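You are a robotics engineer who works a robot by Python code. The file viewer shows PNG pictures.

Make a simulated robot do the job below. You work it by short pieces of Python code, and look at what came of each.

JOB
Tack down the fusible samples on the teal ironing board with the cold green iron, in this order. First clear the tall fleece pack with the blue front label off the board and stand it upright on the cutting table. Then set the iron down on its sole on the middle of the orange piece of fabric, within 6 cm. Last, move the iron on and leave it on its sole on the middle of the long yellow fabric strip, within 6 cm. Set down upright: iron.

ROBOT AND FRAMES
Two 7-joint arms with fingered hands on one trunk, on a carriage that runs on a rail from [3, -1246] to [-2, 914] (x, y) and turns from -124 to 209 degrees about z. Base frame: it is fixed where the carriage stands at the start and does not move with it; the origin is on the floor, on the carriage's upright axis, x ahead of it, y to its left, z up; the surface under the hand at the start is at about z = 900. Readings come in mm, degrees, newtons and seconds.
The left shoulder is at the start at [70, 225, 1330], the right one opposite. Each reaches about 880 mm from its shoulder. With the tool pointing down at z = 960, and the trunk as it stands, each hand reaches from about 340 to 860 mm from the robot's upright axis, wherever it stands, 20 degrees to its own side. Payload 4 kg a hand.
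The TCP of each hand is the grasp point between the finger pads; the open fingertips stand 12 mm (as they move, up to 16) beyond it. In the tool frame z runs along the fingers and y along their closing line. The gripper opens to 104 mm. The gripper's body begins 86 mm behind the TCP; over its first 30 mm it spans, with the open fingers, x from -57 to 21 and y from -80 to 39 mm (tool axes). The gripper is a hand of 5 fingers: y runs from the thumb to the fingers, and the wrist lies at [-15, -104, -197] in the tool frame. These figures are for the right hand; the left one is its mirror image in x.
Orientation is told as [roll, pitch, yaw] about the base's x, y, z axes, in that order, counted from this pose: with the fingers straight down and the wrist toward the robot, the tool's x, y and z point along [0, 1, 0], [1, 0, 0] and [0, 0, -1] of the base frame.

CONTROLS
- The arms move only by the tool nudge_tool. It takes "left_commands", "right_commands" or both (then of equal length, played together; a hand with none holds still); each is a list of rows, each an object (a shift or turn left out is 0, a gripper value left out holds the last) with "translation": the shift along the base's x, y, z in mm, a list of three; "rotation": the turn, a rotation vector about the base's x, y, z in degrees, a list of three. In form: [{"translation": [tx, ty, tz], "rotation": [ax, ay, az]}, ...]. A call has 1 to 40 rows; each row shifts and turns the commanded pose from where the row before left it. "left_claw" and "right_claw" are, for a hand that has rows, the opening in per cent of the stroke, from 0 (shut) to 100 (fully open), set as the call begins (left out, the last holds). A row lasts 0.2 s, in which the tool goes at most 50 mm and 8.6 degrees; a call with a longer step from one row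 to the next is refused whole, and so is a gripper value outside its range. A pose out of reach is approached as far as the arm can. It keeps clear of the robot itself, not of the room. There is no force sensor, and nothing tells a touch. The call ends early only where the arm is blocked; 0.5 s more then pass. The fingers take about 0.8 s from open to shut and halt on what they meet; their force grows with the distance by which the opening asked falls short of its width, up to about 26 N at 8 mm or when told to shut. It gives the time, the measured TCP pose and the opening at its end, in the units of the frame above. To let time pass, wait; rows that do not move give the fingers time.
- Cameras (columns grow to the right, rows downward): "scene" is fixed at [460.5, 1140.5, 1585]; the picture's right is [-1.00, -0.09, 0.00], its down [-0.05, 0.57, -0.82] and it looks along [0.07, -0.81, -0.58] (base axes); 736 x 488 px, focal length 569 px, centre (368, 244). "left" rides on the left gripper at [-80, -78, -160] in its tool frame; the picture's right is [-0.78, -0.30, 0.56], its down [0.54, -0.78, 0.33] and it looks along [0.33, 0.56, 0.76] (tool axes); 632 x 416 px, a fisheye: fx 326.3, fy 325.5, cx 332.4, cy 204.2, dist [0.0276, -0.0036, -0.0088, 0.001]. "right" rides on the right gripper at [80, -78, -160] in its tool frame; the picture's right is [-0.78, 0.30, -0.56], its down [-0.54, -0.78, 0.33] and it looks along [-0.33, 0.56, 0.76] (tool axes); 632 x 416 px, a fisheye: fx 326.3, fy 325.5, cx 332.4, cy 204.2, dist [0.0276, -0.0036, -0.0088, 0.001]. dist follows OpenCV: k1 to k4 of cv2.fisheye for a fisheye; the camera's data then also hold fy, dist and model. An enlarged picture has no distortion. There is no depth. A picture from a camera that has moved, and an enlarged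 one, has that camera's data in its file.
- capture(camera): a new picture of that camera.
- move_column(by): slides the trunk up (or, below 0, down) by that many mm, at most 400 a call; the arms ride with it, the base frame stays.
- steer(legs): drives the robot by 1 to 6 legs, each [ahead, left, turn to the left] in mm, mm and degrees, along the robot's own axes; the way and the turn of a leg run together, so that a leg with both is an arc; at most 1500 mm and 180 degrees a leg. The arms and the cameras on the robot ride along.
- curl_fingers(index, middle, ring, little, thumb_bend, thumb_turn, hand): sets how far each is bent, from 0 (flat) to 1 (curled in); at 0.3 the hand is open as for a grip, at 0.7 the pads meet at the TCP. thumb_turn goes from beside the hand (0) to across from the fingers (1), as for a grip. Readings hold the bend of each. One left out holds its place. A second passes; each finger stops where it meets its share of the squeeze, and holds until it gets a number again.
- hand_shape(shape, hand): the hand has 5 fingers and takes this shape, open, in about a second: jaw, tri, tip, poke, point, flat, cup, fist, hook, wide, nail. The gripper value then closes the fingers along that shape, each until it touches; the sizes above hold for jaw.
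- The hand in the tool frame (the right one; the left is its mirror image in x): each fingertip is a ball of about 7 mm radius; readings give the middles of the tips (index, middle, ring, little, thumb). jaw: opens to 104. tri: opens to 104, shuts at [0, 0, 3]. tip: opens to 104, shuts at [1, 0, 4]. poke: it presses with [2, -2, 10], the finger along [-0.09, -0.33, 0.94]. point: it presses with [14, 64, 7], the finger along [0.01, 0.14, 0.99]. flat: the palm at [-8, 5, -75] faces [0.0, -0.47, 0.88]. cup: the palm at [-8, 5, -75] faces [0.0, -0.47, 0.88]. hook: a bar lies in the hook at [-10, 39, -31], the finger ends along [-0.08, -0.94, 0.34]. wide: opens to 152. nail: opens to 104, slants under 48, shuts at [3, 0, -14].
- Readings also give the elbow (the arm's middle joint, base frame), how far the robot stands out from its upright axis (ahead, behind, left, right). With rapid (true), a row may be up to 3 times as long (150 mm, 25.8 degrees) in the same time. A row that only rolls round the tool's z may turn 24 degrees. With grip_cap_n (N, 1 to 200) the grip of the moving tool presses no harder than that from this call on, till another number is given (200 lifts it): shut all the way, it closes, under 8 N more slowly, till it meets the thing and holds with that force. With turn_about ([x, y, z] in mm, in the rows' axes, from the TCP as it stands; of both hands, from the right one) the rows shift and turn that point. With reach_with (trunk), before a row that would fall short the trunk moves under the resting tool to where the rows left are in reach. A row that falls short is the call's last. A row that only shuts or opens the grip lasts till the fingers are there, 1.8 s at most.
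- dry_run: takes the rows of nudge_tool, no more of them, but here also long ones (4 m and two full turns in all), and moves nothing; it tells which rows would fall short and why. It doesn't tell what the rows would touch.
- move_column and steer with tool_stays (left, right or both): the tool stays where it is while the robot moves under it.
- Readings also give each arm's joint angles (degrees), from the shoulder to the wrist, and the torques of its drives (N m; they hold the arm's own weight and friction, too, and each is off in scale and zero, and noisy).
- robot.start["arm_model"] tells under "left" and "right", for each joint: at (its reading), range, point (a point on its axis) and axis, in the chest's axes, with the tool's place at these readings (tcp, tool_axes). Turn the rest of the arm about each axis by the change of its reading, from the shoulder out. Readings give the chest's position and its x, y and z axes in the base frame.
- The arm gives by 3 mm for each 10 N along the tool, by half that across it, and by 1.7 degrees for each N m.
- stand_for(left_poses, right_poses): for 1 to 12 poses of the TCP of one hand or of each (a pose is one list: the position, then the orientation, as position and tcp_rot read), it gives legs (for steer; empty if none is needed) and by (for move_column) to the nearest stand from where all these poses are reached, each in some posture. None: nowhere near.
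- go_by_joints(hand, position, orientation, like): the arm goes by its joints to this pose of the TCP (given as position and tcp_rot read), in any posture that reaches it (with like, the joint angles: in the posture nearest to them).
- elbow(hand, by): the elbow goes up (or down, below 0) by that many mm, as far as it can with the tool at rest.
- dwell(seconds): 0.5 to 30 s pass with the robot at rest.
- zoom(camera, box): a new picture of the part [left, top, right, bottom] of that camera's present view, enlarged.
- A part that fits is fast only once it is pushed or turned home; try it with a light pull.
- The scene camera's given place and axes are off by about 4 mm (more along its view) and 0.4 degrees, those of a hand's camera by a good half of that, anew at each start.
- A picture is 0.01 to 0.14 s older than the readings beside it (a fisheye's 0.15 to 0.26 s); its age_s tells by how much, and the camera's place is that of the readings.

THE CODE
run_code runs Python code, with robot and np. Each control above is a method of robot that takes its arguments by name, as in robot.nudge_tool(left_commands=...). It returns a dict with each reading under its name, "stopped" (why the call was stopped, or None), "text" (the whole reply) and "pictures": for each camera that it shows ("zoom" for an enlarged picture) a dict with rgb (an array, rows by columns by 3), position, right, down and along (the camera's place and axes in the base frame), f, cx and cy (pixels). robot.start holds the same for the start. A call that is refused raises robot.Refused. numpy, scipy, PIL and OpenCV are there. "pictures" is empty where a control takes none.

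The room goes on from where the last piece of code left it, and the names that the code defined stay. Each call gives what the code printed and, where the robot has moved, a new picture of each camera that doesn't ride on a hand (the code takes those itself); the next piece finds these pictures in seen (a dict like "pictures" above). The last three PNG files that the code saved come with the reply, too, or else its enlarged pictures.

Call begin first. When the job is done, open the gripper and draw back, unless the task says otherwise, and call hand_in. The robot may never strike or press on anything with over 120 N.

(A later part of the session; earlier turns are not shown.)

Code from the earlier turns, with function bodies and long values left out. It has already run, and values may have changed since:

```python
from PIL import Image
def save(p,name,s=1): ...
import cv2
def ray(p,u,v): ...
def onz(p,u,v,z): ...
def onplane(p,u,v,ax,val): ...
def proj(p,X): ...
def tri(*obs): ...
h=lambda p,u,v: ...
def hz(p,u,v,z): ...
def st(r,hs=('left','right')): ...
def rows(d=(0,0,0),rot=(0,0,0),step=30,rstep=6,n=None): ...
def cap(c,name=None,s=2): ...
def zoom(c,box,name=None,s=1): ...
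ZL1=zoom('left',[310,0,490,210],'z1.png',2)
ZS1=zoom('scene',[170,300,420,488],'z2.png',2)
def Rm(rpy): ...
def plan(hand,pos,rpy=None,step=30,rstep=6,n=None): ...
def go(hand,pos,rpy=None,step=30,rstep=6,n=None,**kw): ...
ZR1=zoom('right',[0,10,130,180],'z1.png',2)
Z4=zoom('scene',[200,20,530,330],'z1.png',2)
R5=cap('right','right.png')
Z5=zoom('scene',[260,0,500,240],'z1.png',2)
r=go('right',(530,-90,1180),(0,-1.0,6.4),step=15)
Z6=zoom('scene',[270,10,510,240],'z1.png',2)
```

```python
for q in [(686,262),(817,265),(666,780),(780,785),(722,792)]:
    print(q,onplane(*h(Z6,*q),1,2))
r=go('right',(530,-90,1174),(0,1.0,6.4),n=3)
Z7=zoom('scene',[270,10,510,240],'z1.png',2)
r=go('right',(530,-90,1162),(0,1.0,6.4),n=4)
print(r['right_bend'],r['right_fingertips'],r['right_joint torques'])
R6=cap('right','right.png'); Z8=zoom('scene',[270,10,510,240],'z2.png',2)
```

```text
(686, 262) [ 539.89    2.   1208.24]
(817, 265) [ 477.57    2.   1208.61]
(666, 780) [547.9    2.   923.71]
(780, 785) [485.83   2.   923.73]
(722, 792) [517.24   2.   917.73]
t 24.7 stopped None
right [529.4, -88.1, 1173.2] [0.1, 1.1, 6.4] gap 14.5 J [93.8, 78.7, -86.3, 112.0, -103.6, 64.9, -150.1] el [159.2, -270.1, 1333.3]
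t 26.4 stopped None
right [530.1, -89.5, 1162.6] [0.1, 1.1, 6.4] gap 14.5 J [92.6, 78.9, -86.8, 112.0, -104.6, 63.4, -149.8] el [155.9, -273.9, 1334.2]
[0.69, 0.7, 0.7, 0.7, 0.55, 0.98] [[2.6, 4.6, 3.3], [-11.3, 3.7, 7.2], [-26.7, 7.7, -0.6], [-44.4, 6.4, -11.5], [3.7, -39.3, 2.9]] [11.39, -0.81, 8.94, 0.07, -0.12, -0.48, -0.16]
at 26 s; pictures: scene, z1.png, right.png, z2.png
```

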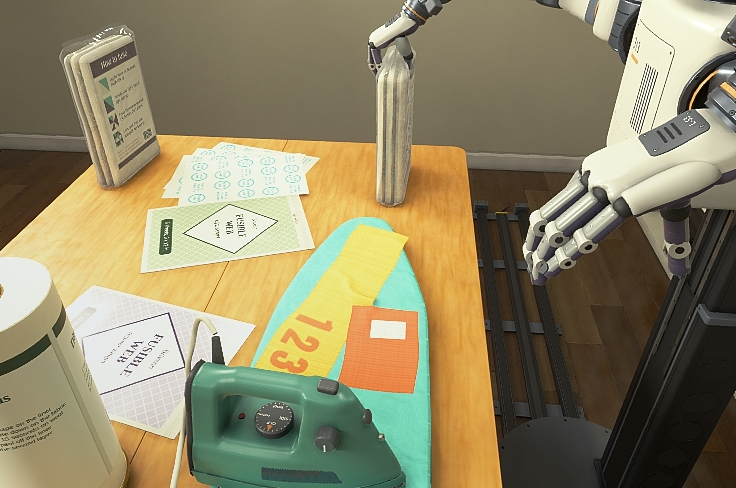

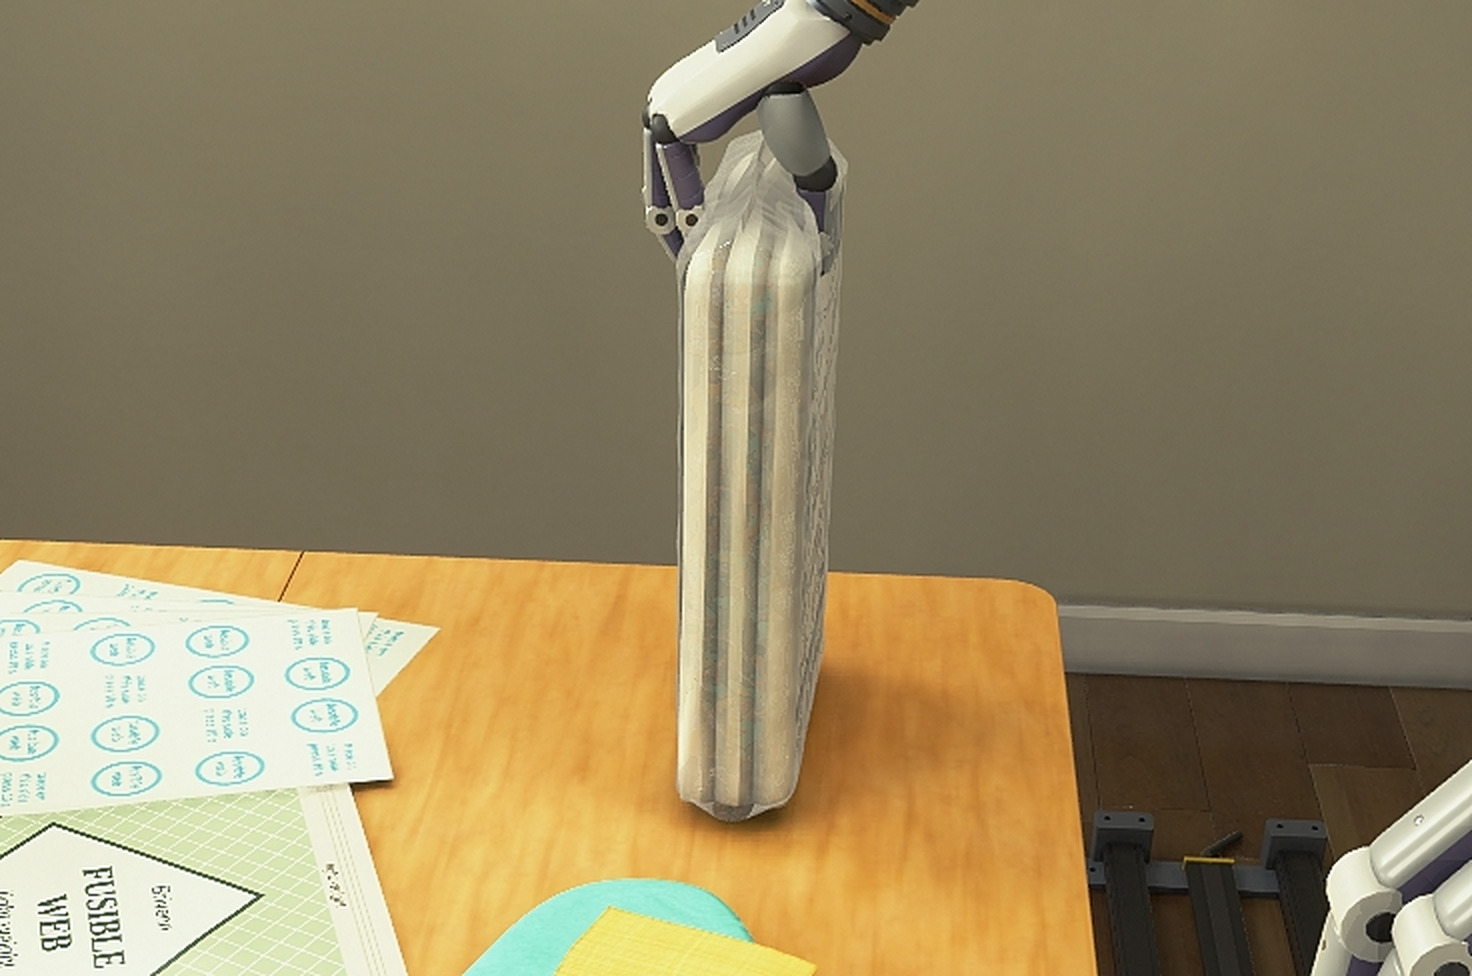

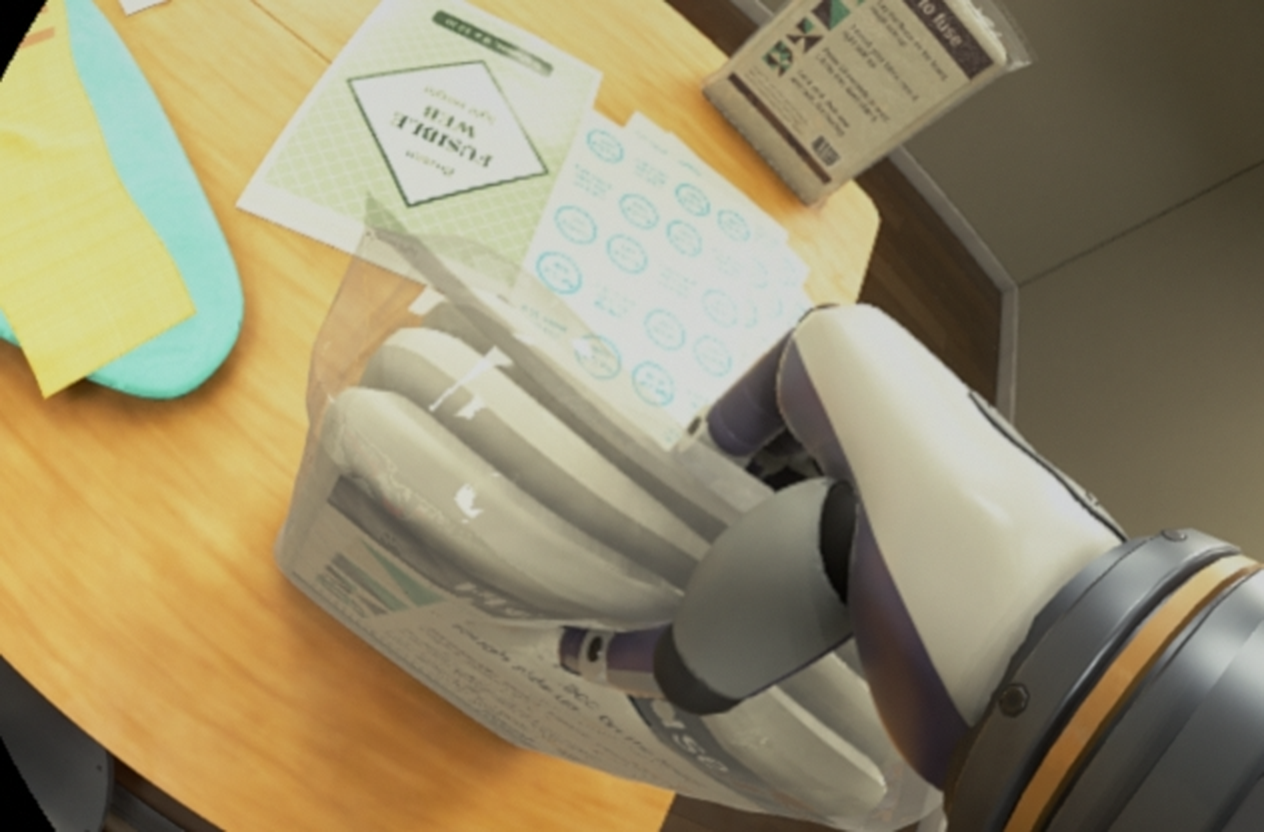

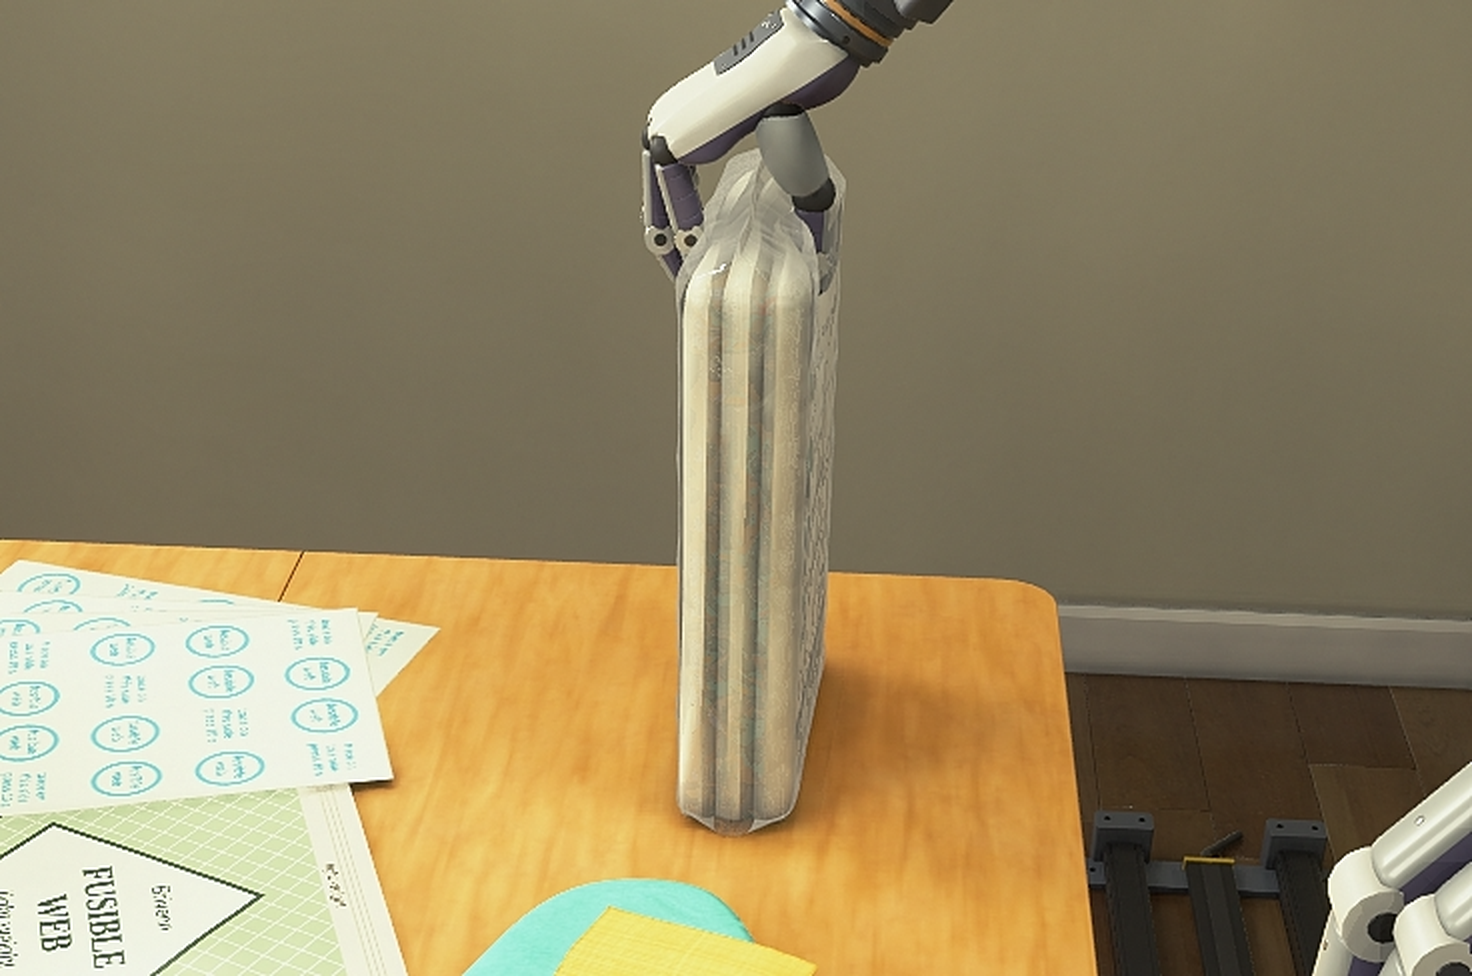

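```python
r=st(robot.nudge_tool(right_commands=rows((0,0,-3),n=2)),('right',))
Z9=zoom('scene',[270,10,510,240],'z1.png',2)
for c in (25,40,55):
    r=st(robot.nudge_tool(right_commands=[{}],right_claw=c),('right',)); print(r['right_bend'],r['right_fingertips'])
R6=cap('right','right.png'); Z8=zoom('scene',[270,10,510,240],'z2.png',2)
```

```text
t 27.3 stopped None
right [530.5, -90.8, 1160.0] [0.1, 1.1, 6.4] gap 14.4 J [92.3, 78.9, -86.9, 111.8, -104.7, 63.1, -150.0] el [155.9, -273.9, 1334.2]
t 28.8 stopped None
right [530.4, -90.6, 1159.5] [0.0, 1.4, 6.4] gap 33.2 J [92.4, 78.8, -86.9, 111.8, -104.7, 63.3, -149.9] el [154.8, -273.2, 1334.6]
[0.55, 0.56, 0.56, 0.58, 0.59, 1.0] [[4.6, 26.0, 3.9], [-10.8, 25.0, 3.9], [-27.7, 25.1, 0.4], [-43.1, 24.5, -12.0], [2.9, -24.6, 4.9]]
t 29.9 stopped None
right [530.4, -90.7, 1159.5] [-0.1, 1.2, 6.3] gap 44.9 J [92.3, 78.9, -86.9, 111.8, -104.7, 63.2, -149.8] el [154.6, -273.1, 1332.1]
[0.54, 0.54, 0.55, 0.56, 0.51, 0.99] [[5.8, 27.4, 4.8], [-11.0, 28.2, 2.9], [-28.3, 27.5, 1.3], [-43.1, 27.6, -11.9], [1.9, -31.8, 2.9]]
t 31.4 stopped None
right [530.8, -90.0, 1159.8] [0.0, 1.3, 6.4] gap 57.4 J [92.3, 78.9, -86.9, 111.8, -104.7, 63.1, -149.9] el [154.6, -273.1, 1332.1]
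[0.48, 0.48, 0.5, 0.51, 0.48, 1.0] [[5.7, 36.2, 3.6], [-11.4, 34.7, 3.8], [-26.9, 34.0, 0.0], [-41.8, 34.1, -12.1], [-0.8, -36.4, 2.9]]
at 32 s; pictures: scene, z1.png, right.png, z2.png
```

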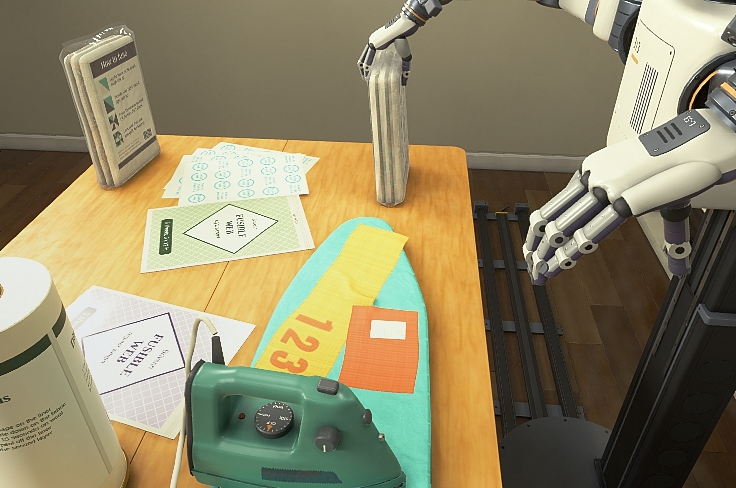

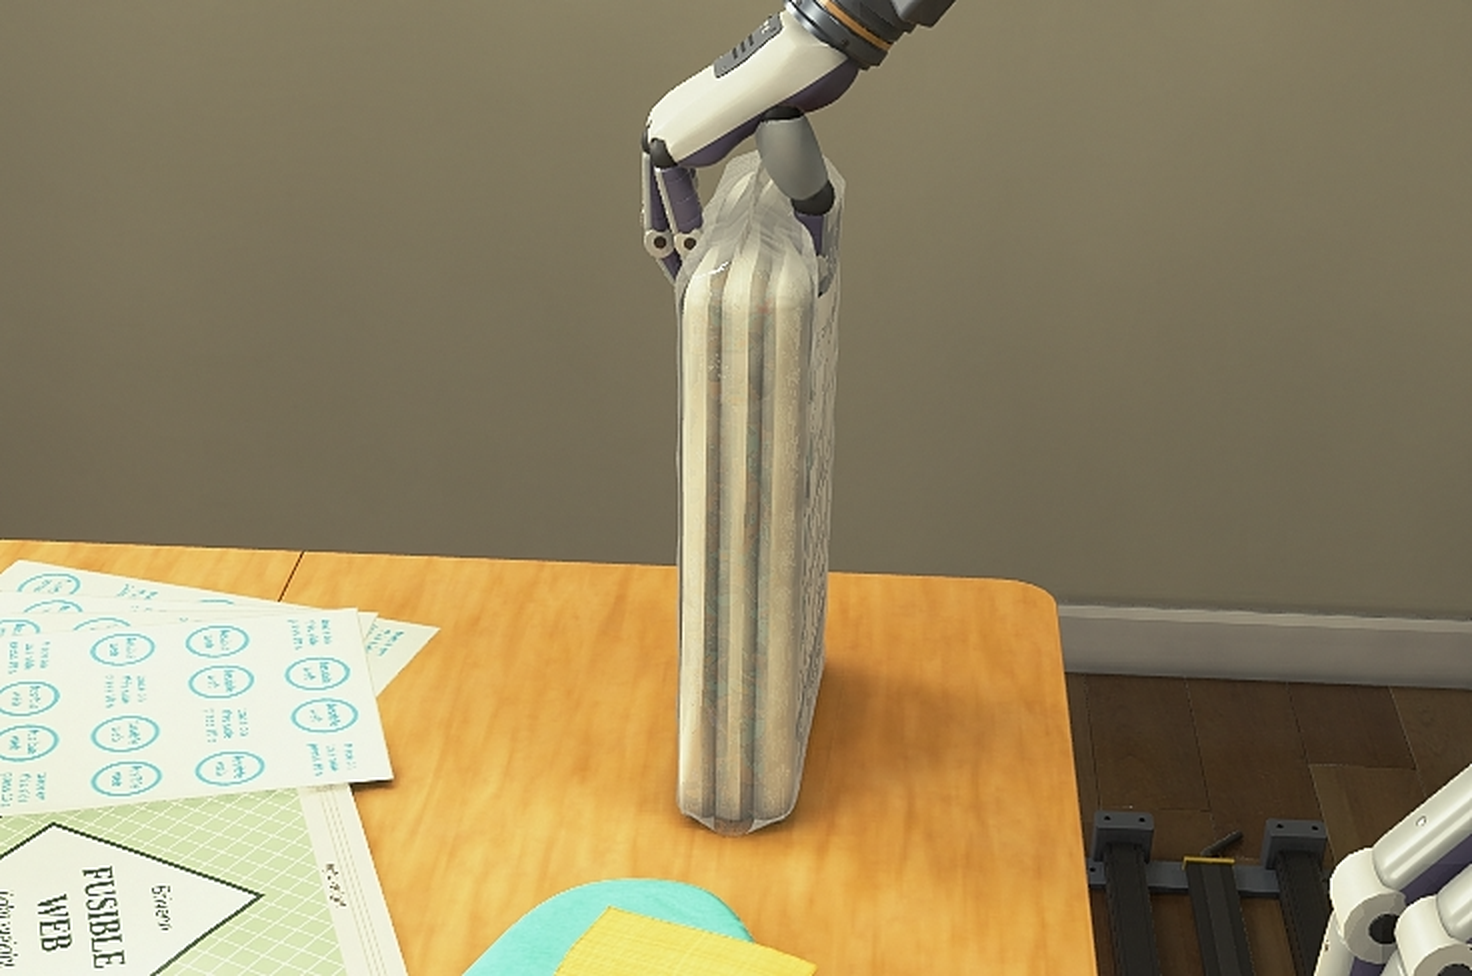

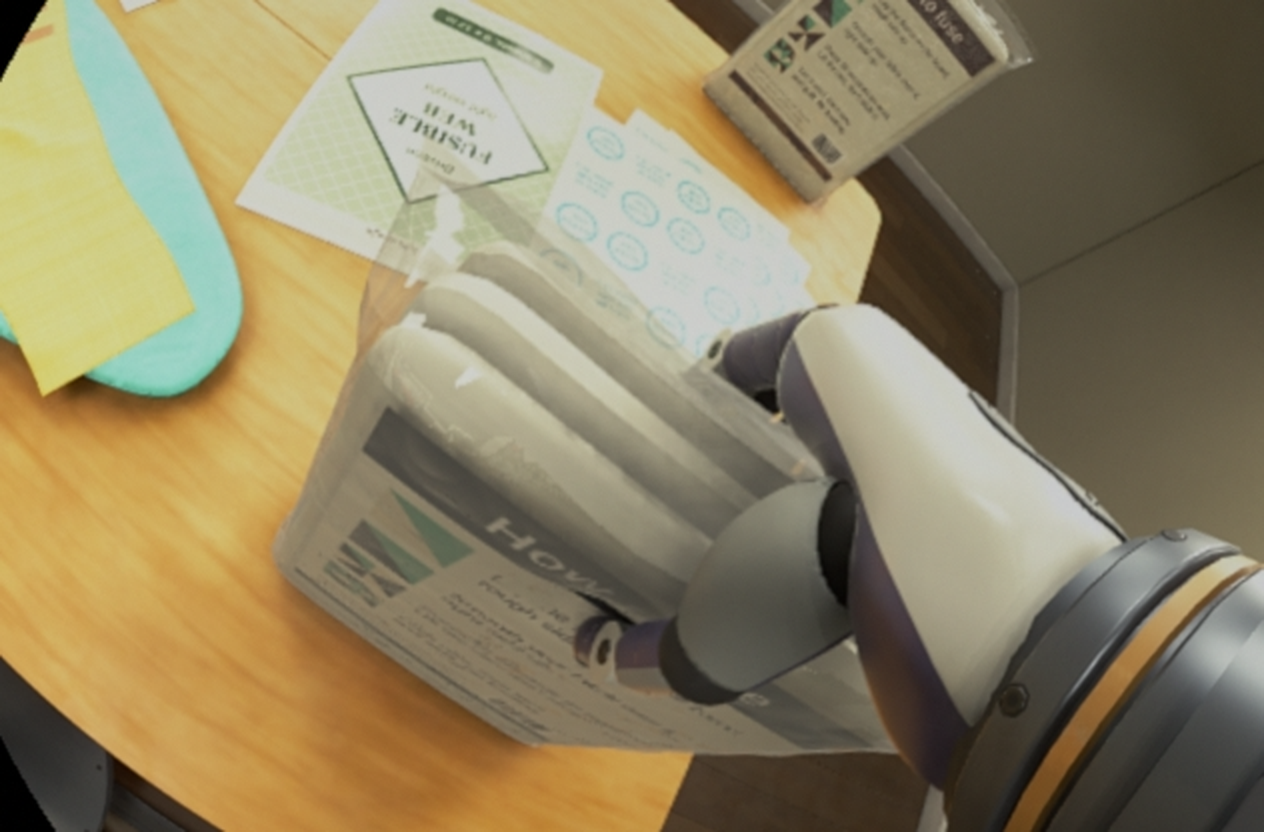

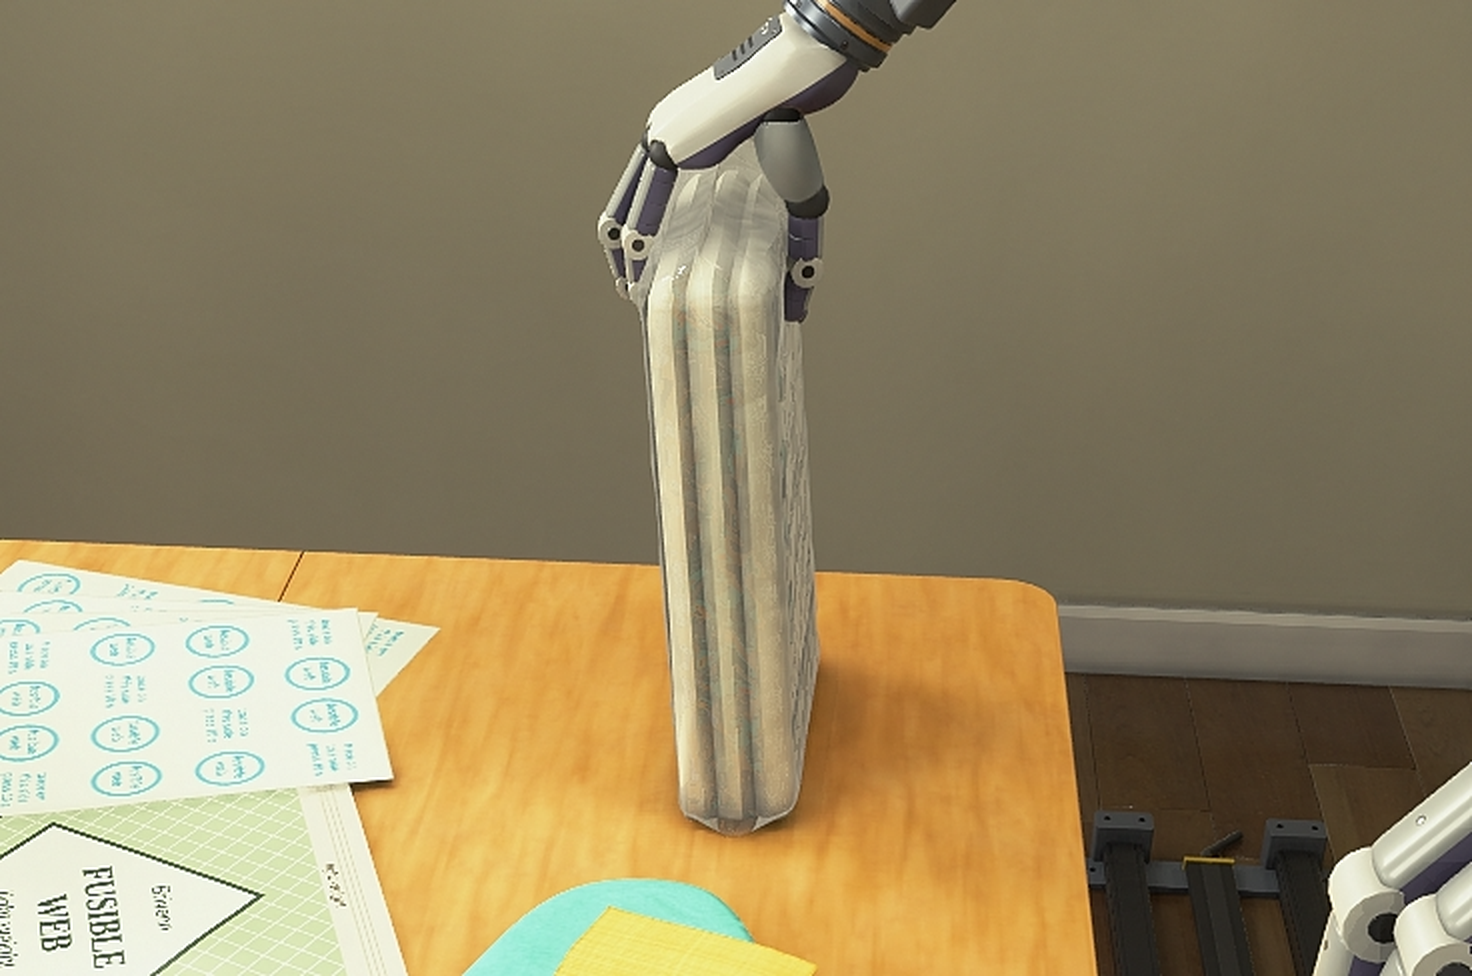

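```python
for q in [(648,310),(780,312),(680,808),(797,812)]:
    print(q,onplane(*h(Z8,*q),1,2))
r=st(robot.nudge_tool(right_commands=rows((-18,-2,1),rot=(0,-1.2,0),n=6)),('right',))
Z9=zoom('scene',[270,10,510,240],'z1.png',2)
for c in (65,78):
    r=st(robot.nudge_tool(right_commands=[{}],right_claw=c),('right',)); print(r['right_bend'],r['right_fingertips'])
R6=cap('right','right.png'); Z8=zoom('scene',[270,10,510,240],'z2.png',2)
```

```text
(648, 310) [ 558.04    2.   1184.36]
(780, 312) [ 494.36    2.   1185.34]
(680, 808) [540.1    2.   906.43]
(797, 812) [476.     2.   907.23]
t 33.2 stopped None
right [512.4, -91.4, 1160.6] [-0.1, -0.3, 6.3] gap 57.4 J [91.8, 82.8, -86.5, 116.4, -106.1, 61.8, -148.6] el [131.9, -278.4, 1329.5]
t 34.1 stopped None
right [512.9, -91.3, 1160.3] [-0.1, -0.3, 6.3] gap 66.9 J [91.8, 82.7, -86.5, 116.3, -106.0, 61.8, -148.7] el [132.7, -278.2, 1330.4]
[0.44, 0.44, 0.44, 0.45, 0.44, 0.99] [[5.8, 40.2, 3.4], [-10.7, 41.2, 3.1], [-28.2, 41.1, 0.4], [-41.0, 43.1, -12.6], [0.2, -42.1, 2.5]]
t 34.6 stopped None
right [512.9, -91.3, 1160.4] [-0.1, -0.3, 6.3] gap 81.1 J [91.8, 82.7, -86.5, 116.3, -106.0, 61.8, -148.7] el [132.7, -278.2, 1330.4]
[0.39, 0.39, 0.39, 0.39, 0.39, 0.99] [[6.3, 48.1, 3.7], [-10.7, 46.5, 3.6], [-27.1, 48.0, 1.0], [-41.8, 47.7, -15.7], [-0.2, -49.1, 3.1]]
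at 35 s; pictures: scene, z1.png, right.png, z2.png
```

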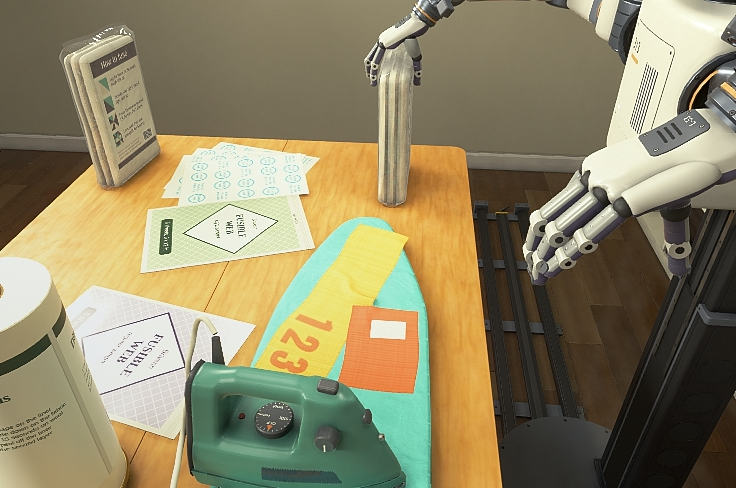

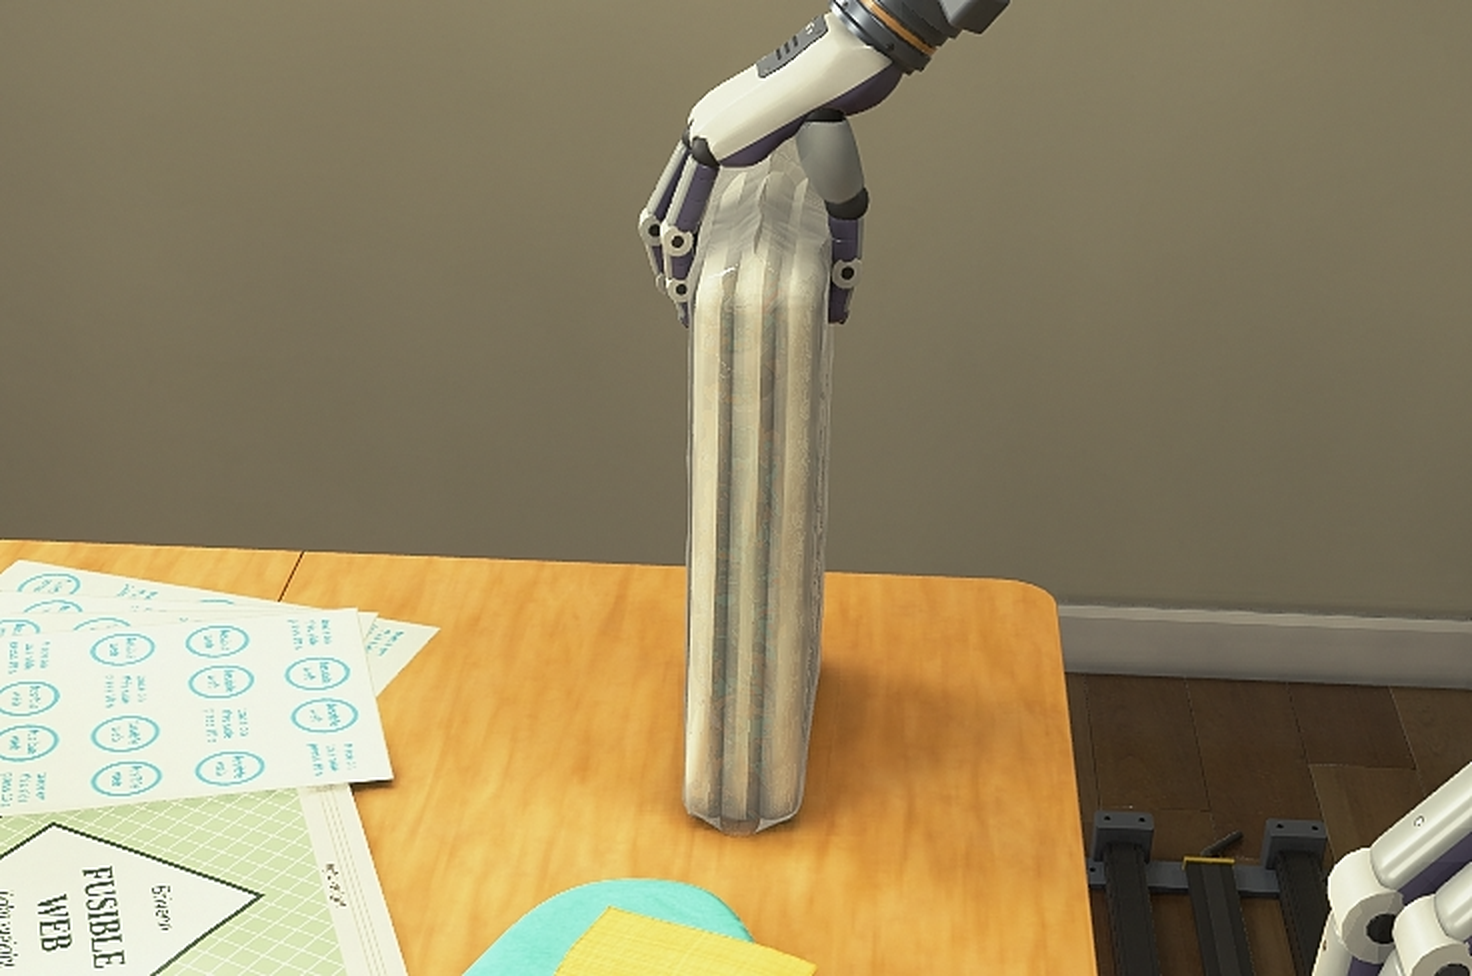

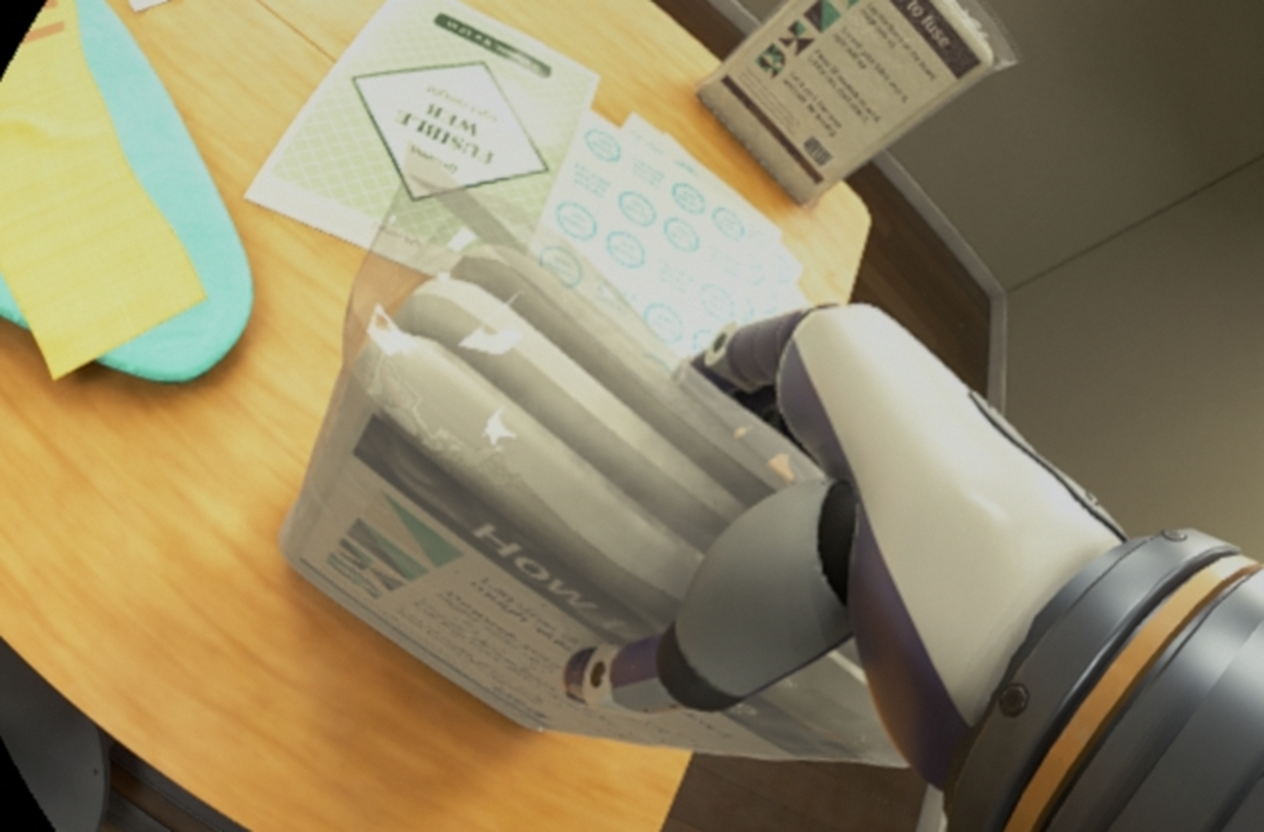

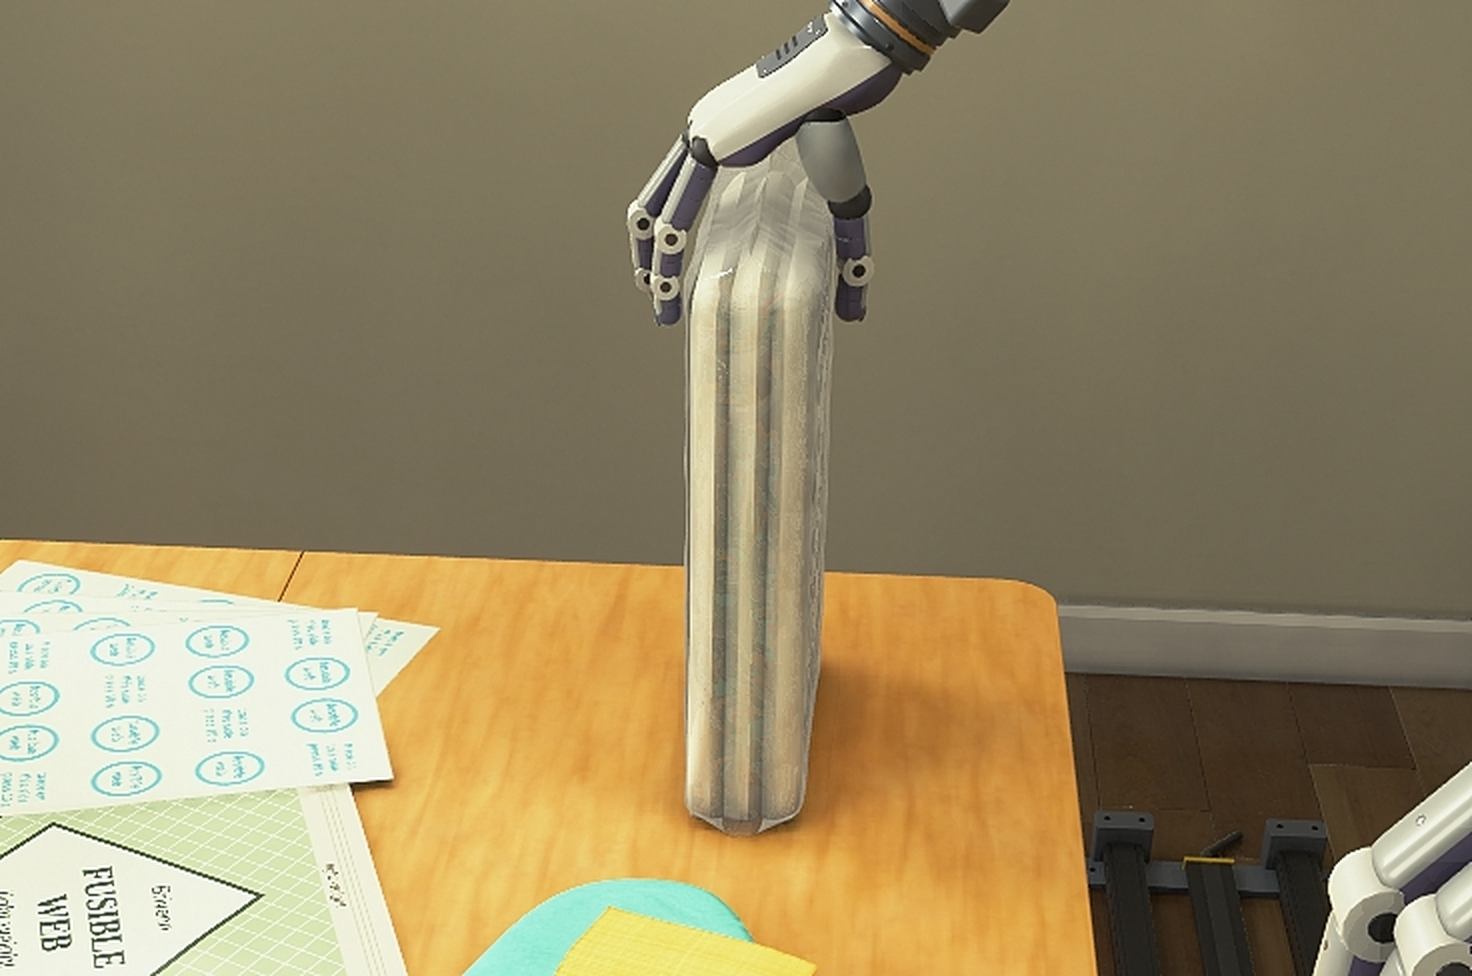

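```python
r=st(robot.nudge_tool(right_commands=[{}],right_claw=100),('right',))
r=st(robot.nudge_tool(right_commands=rows((0,0,40),step=10)+rows((0,0,110),step=25)),('right',))
r=go('right',(370,-60,1310),(0,0,0))
R7=cap('right','right.png'); Z8=zoom('scene',[270,10,510,240],'z2.png',1)
ZS2=zoom('scene',[220,200,470,420],'z3.png',2)
```

```text
t 39.8 stopped None
right [512.9, -91.3, 1160.4] [-0.1, -0.3, 6.3] gap 97.6 J [91.8, 82.7, -86.5, 116.3, -106.0, 61.8, -148.7] el [132.7, -278.2, 1330.4]
t 42.2 stopped None
right [511.6, -93.1, 1310.3] [-0.1, -0.3, 6.3] gap 97.6 J [108.3, 76.1, -78.9, 108.0, -93.3, 82.5, -153.7] el [163.9, -273.5, 1363.4]
t 43.9 stopped None
right [372.0, -59.7, 1308.5] [0.0, 0.2, -0.1] gap 97.6 J [112.4, 89.7, -70.3, 133.5, -86.4, 93.9, -135.9] el [87.8, -282.6, 1343.0]
at 46 s; pictures: scene, right.png, z2.png, z3.png
```

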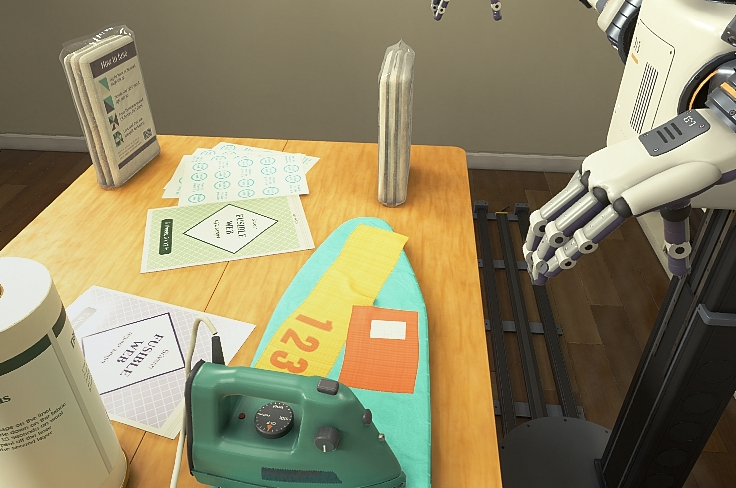

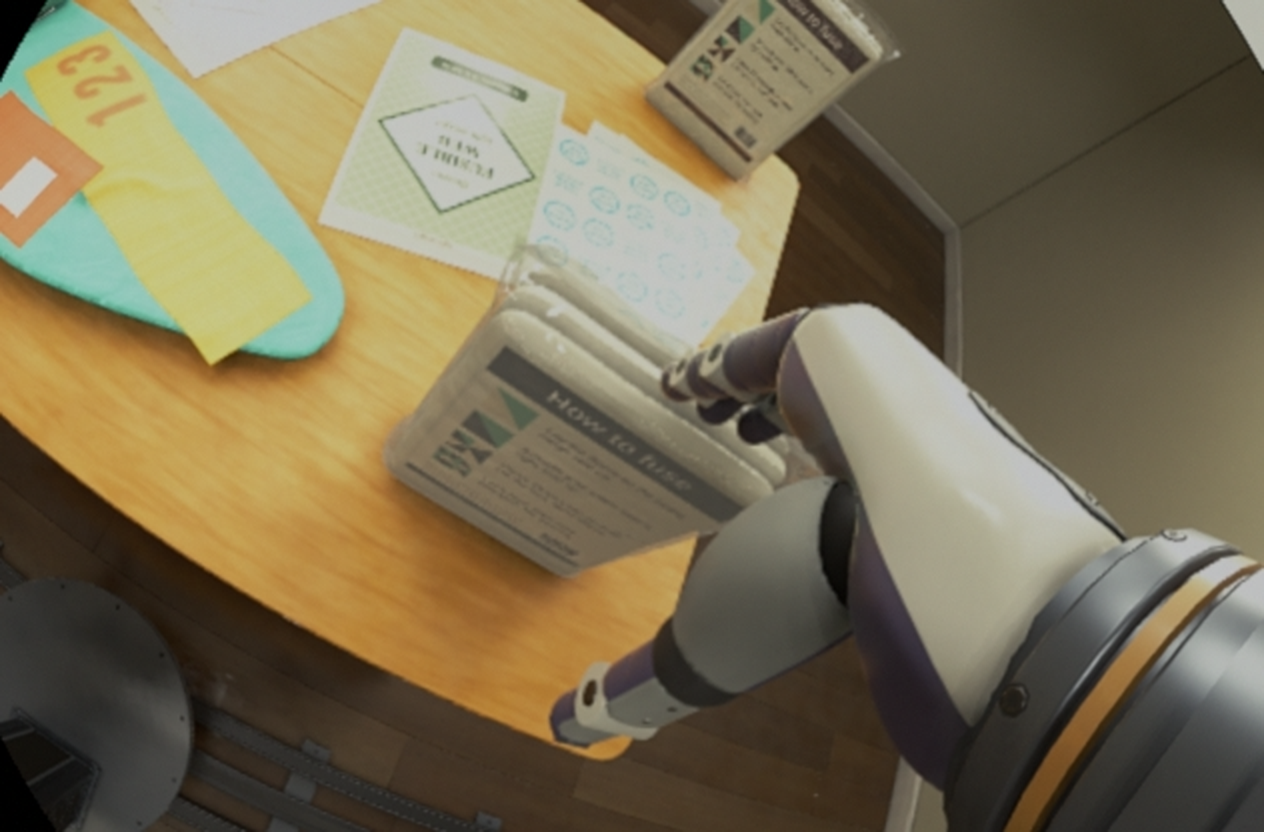

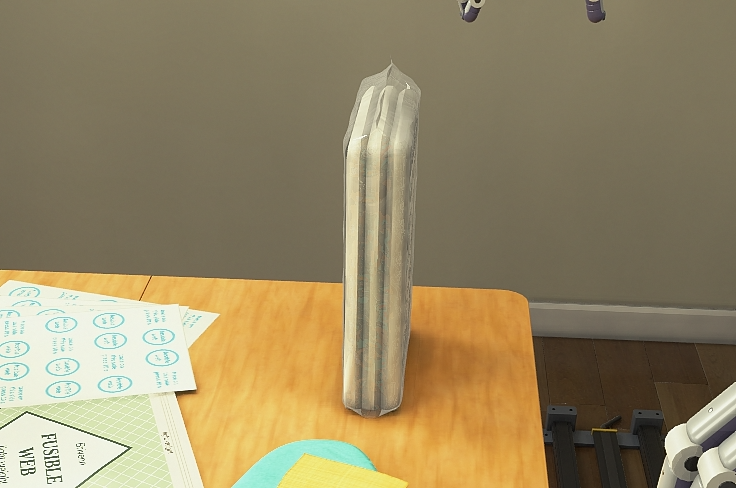

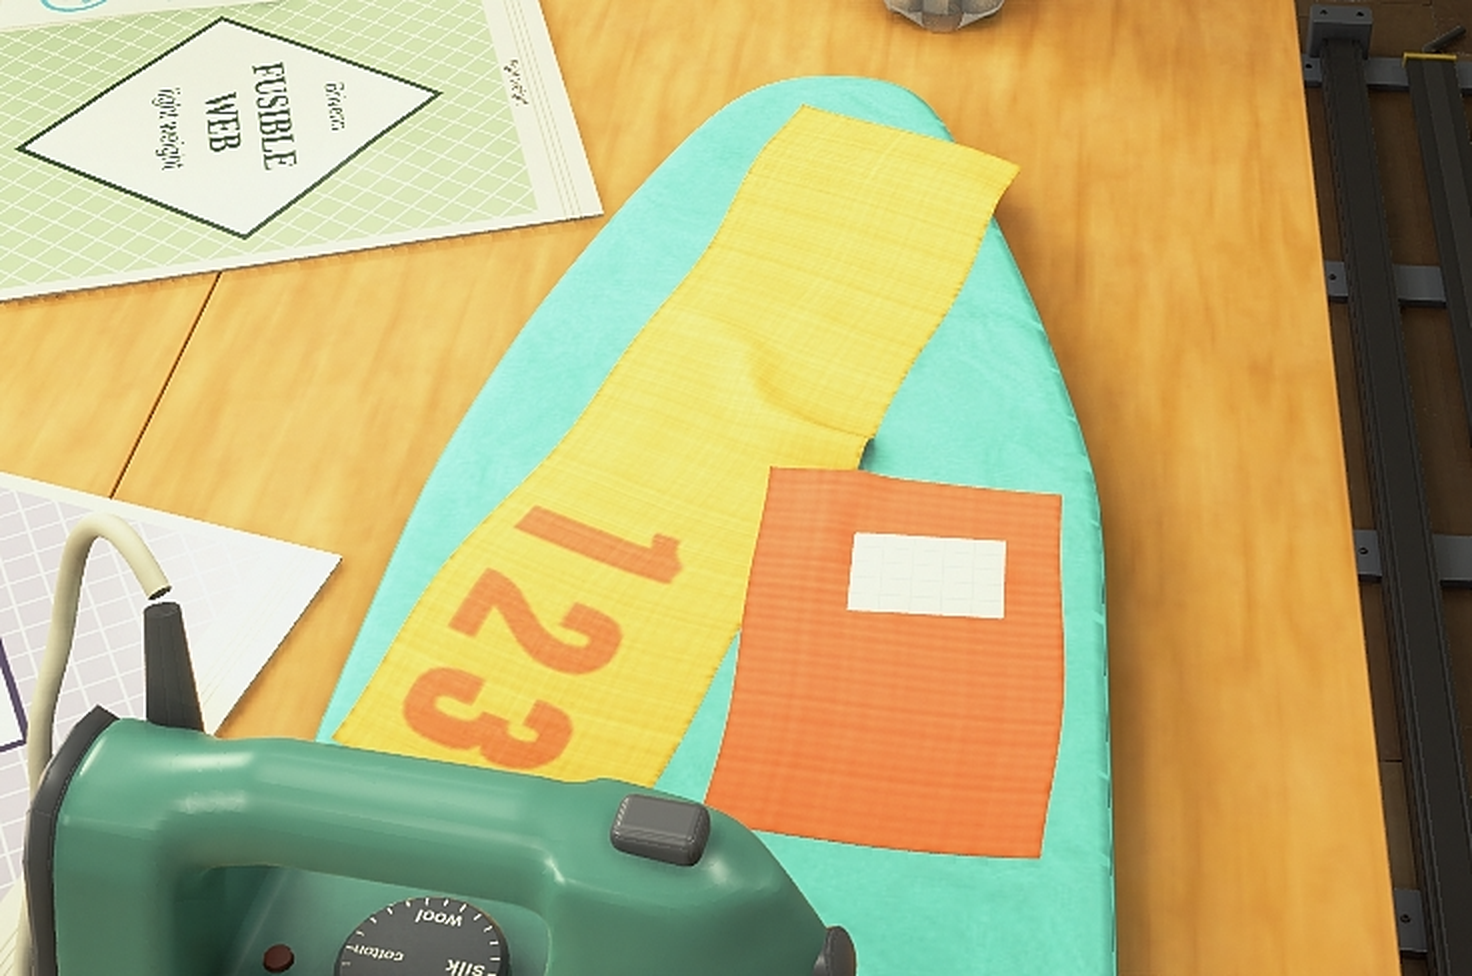

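```python
N=np.array([449,731.5,0.]);a=np.radians(-7.9);U=np.array([np.cos(a),np.sin(a),0]);V=np.array([-np.sin(a),np.cos(a),0]);W=np.array([0,0,1.])
B=np.array([U,V,W])
def loc(X): return B@(np.array(X)-N)
import matplotlib; matplotlib.use('Agg'); import matplotlib.pyplot as plt
fig,ax=plt.subplots(figsize=(8,8))
for nm,p,qs,col in [('S',ZS1,[(500,352),(650,372),(790,394),(450,493),(600,513),(740,540)],'r'),('R',ZR1,[(330,878),(450,866),(380,962),(480,943),(560,935)],'g'),('L',ZL1,[(365,560),(400,640),(425,690),(470,510),(500,580),(525,640)],'b')]:
    for q in qs:
        o,d=ray(*h(p,*q)); o=loc(o); d=B@d
        t=-((o[1])*d[1]+(o[2]-1070)*d[2])/(d[1]**2+d[2]**2); X=o+t*d
        print(nm,q,X)
        ts=np.array([t-60,t+60]); ax.plot(o[1]+ts*d[1],o[2]+ts*d[2],col,lw=.7); ax.text(X[1],X[2],'%d'%X[0],color=col)
ax.set_aspect('equal');ax.set_xlim(-45,45);ax.set_ylim(1020,1110);ax.grid();fig.savefig('plot.png')
for k,X in dict(dial=(612,707,1014),lamp=(655,702.5,1006),button=(542,718,1092),boot=(684,667,1104),heel=(694,694.5,1091)).items(): print(k,loc(X))
def onmid(p,q,v=0):
    o,d=ray(*h(p,*q)); o=loc(o); d=B@d; return o+d*(v-o[1])/d[1]
for q in [(345,500),(778,570),(350,690),(745,780)]: print(q,onmid(ZS1,q,15),onmid(ZS1,q,35))
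print('heel',onmid(ZS1,(205,912),55),onmid(ZS1,(228,940),55),onmid(ZR1,(762,1082),-55),onmid(ZR1,(755,1102),-55))
```

```text
Traceback (most recent call last):
  File "code20", line 5, in <module>
    import matplotlib; matplotlib.use('Agg'); import matplotlib.pyplot as plt
    ^^^^^^^^^^^^^^^^^
ModuleNotFoundError: No module named 'matplotlib'
at 46 s; pictures: none, as the robot has not moved
```

```python
img=np.full((720,720,3),255,np.uint8)
tp=lambda v,z:(int(360+v*8),int((1110-z)*8))
for g in range(-40,41,10): cv2.line(img,tp(g,1020),tp(g,1110),(220,220,220)); cv2.putText(img,str(g),tp(g,1022),0,.4,(0,0,0))
for g in range(1020,1111,10): cv2.line(img,tp(-45,g),tp(45,g),(220,220,220)); cv2.putText(img,str(g),tp(-45,g),0,.4,(0,0,0))
for nm,p,qs,col in [('S',ZS1,[(500,352),(650,372),(790,394),(450,493),(600,513),(740,540)],(255,0,0)),('R',ZR1,[(330,878),(450,866),(380,962),(480,943),(560,935)],(0,150,0)),('L',ZL1,[(365,560),(400,640),(425,690),(470,510),(500,580),(525,640)],(0,0,255))]:
    for q in qs:
        o,d=ray(*h(p,*q)); o=loc(o); d=B@d
        t=-((o[1])*d[1]+(o[2]-1070)*d[2])/(d[1]**2+d[2]**2); X=o+t*d
        print(nm,q,X)
        A_=o+(t-80)*d;B_=o+(t+80)*d; cv2.line(img,tp(*A_[1:]),tp(*B_[1:]),col)
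Image.fromarray(img).save('plot.png')
for k,X in dict(dial=(612,707,1014),lamp=(655,702.5,1006),button=(542,718,1092),boot=(684,667,1104),heel=(694,694.5,1091)).items(): print(k,loc(X))
def onmid(p,q,v=0):
    o,d=ray(*h(p,*q)); o=loc(o); d=B@d; return o+d*(v-o[1])/d[1]
for q in [(345,500),(778,570),(350,690),(745,780)]: print(q,onmid(ZS1,q,15),onmid(ZS1,q,35))
print('heel',onmid(ZS1,(205,912),55),onmid(ZS1,(228,940),55),onmid(ZR1,(762,1082),-55),onmid(ZR1,(755,1102),-55))
```

```text
S (500, 352) [ 194.54  -13.52 1081.28]
S (650, 372) [ 158.95  -14.64 1082.27]
S (790, 394) [ 126.17  -15.13 1082.71]
S (450, 493) [ 198.62   11.54 1061.29]
S (600, 513) [ 163.45   10.11 1062.33]
S (740, 540) [ 130.78   10.2  1062.26]
R (330, 878) [ 144.19   11.79 1081.83]
R (450, 866) [ 183.07   11.23 1081.23]
R (380, 962) [ 135.39  -10.9  1060.25]
R (480, 943) [ 171.13  -10.69 1060.42]
R (560, 935) [ 201.68  -12.74 1058.7 ]
L (365, 560) [ 204.4    20.93 1074.68]
L (400, 640) [ 163.72   19.52 1074.28]
L (425, 690) [ 139.44   17.86 1073.82]
L (470, 510) [ 202.82  -14.36 1068.31]
L (500, 580) [ 167.8   -14.18 1068.32]
L (525, 640) [ 139.85  -13.85 1068.35]
dial [ 164.82   -1.86 1014.  ]
lamp [ 208.03   -0.41 1006.  ]
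button [  93.97   -0.59 1092.  ]
boot [ 241.63  -31.59 1104.  ]
heel [ 247.76   -2.97 1091.  ]
(345, 500) [ 223.16   15.   1056.39] [ 209.48   35.   1083.38]
(778, 570) [ 120.54   15.   1060.85] [ 112.1    35.   1087.61]
(350, 690) [233.44  15.   984.97] [ 219.23   35.   1015.6 ]
(745, 780) [134.14  15.   981.3 ] [ 125.     35.   1012.12]
heel [258.48  55.   945.67] [254.42  55.   935.56] [258.17 -55.   949.8 ] [250.48 -55.   930.12]
at 46 s; pictures: plot.png
```

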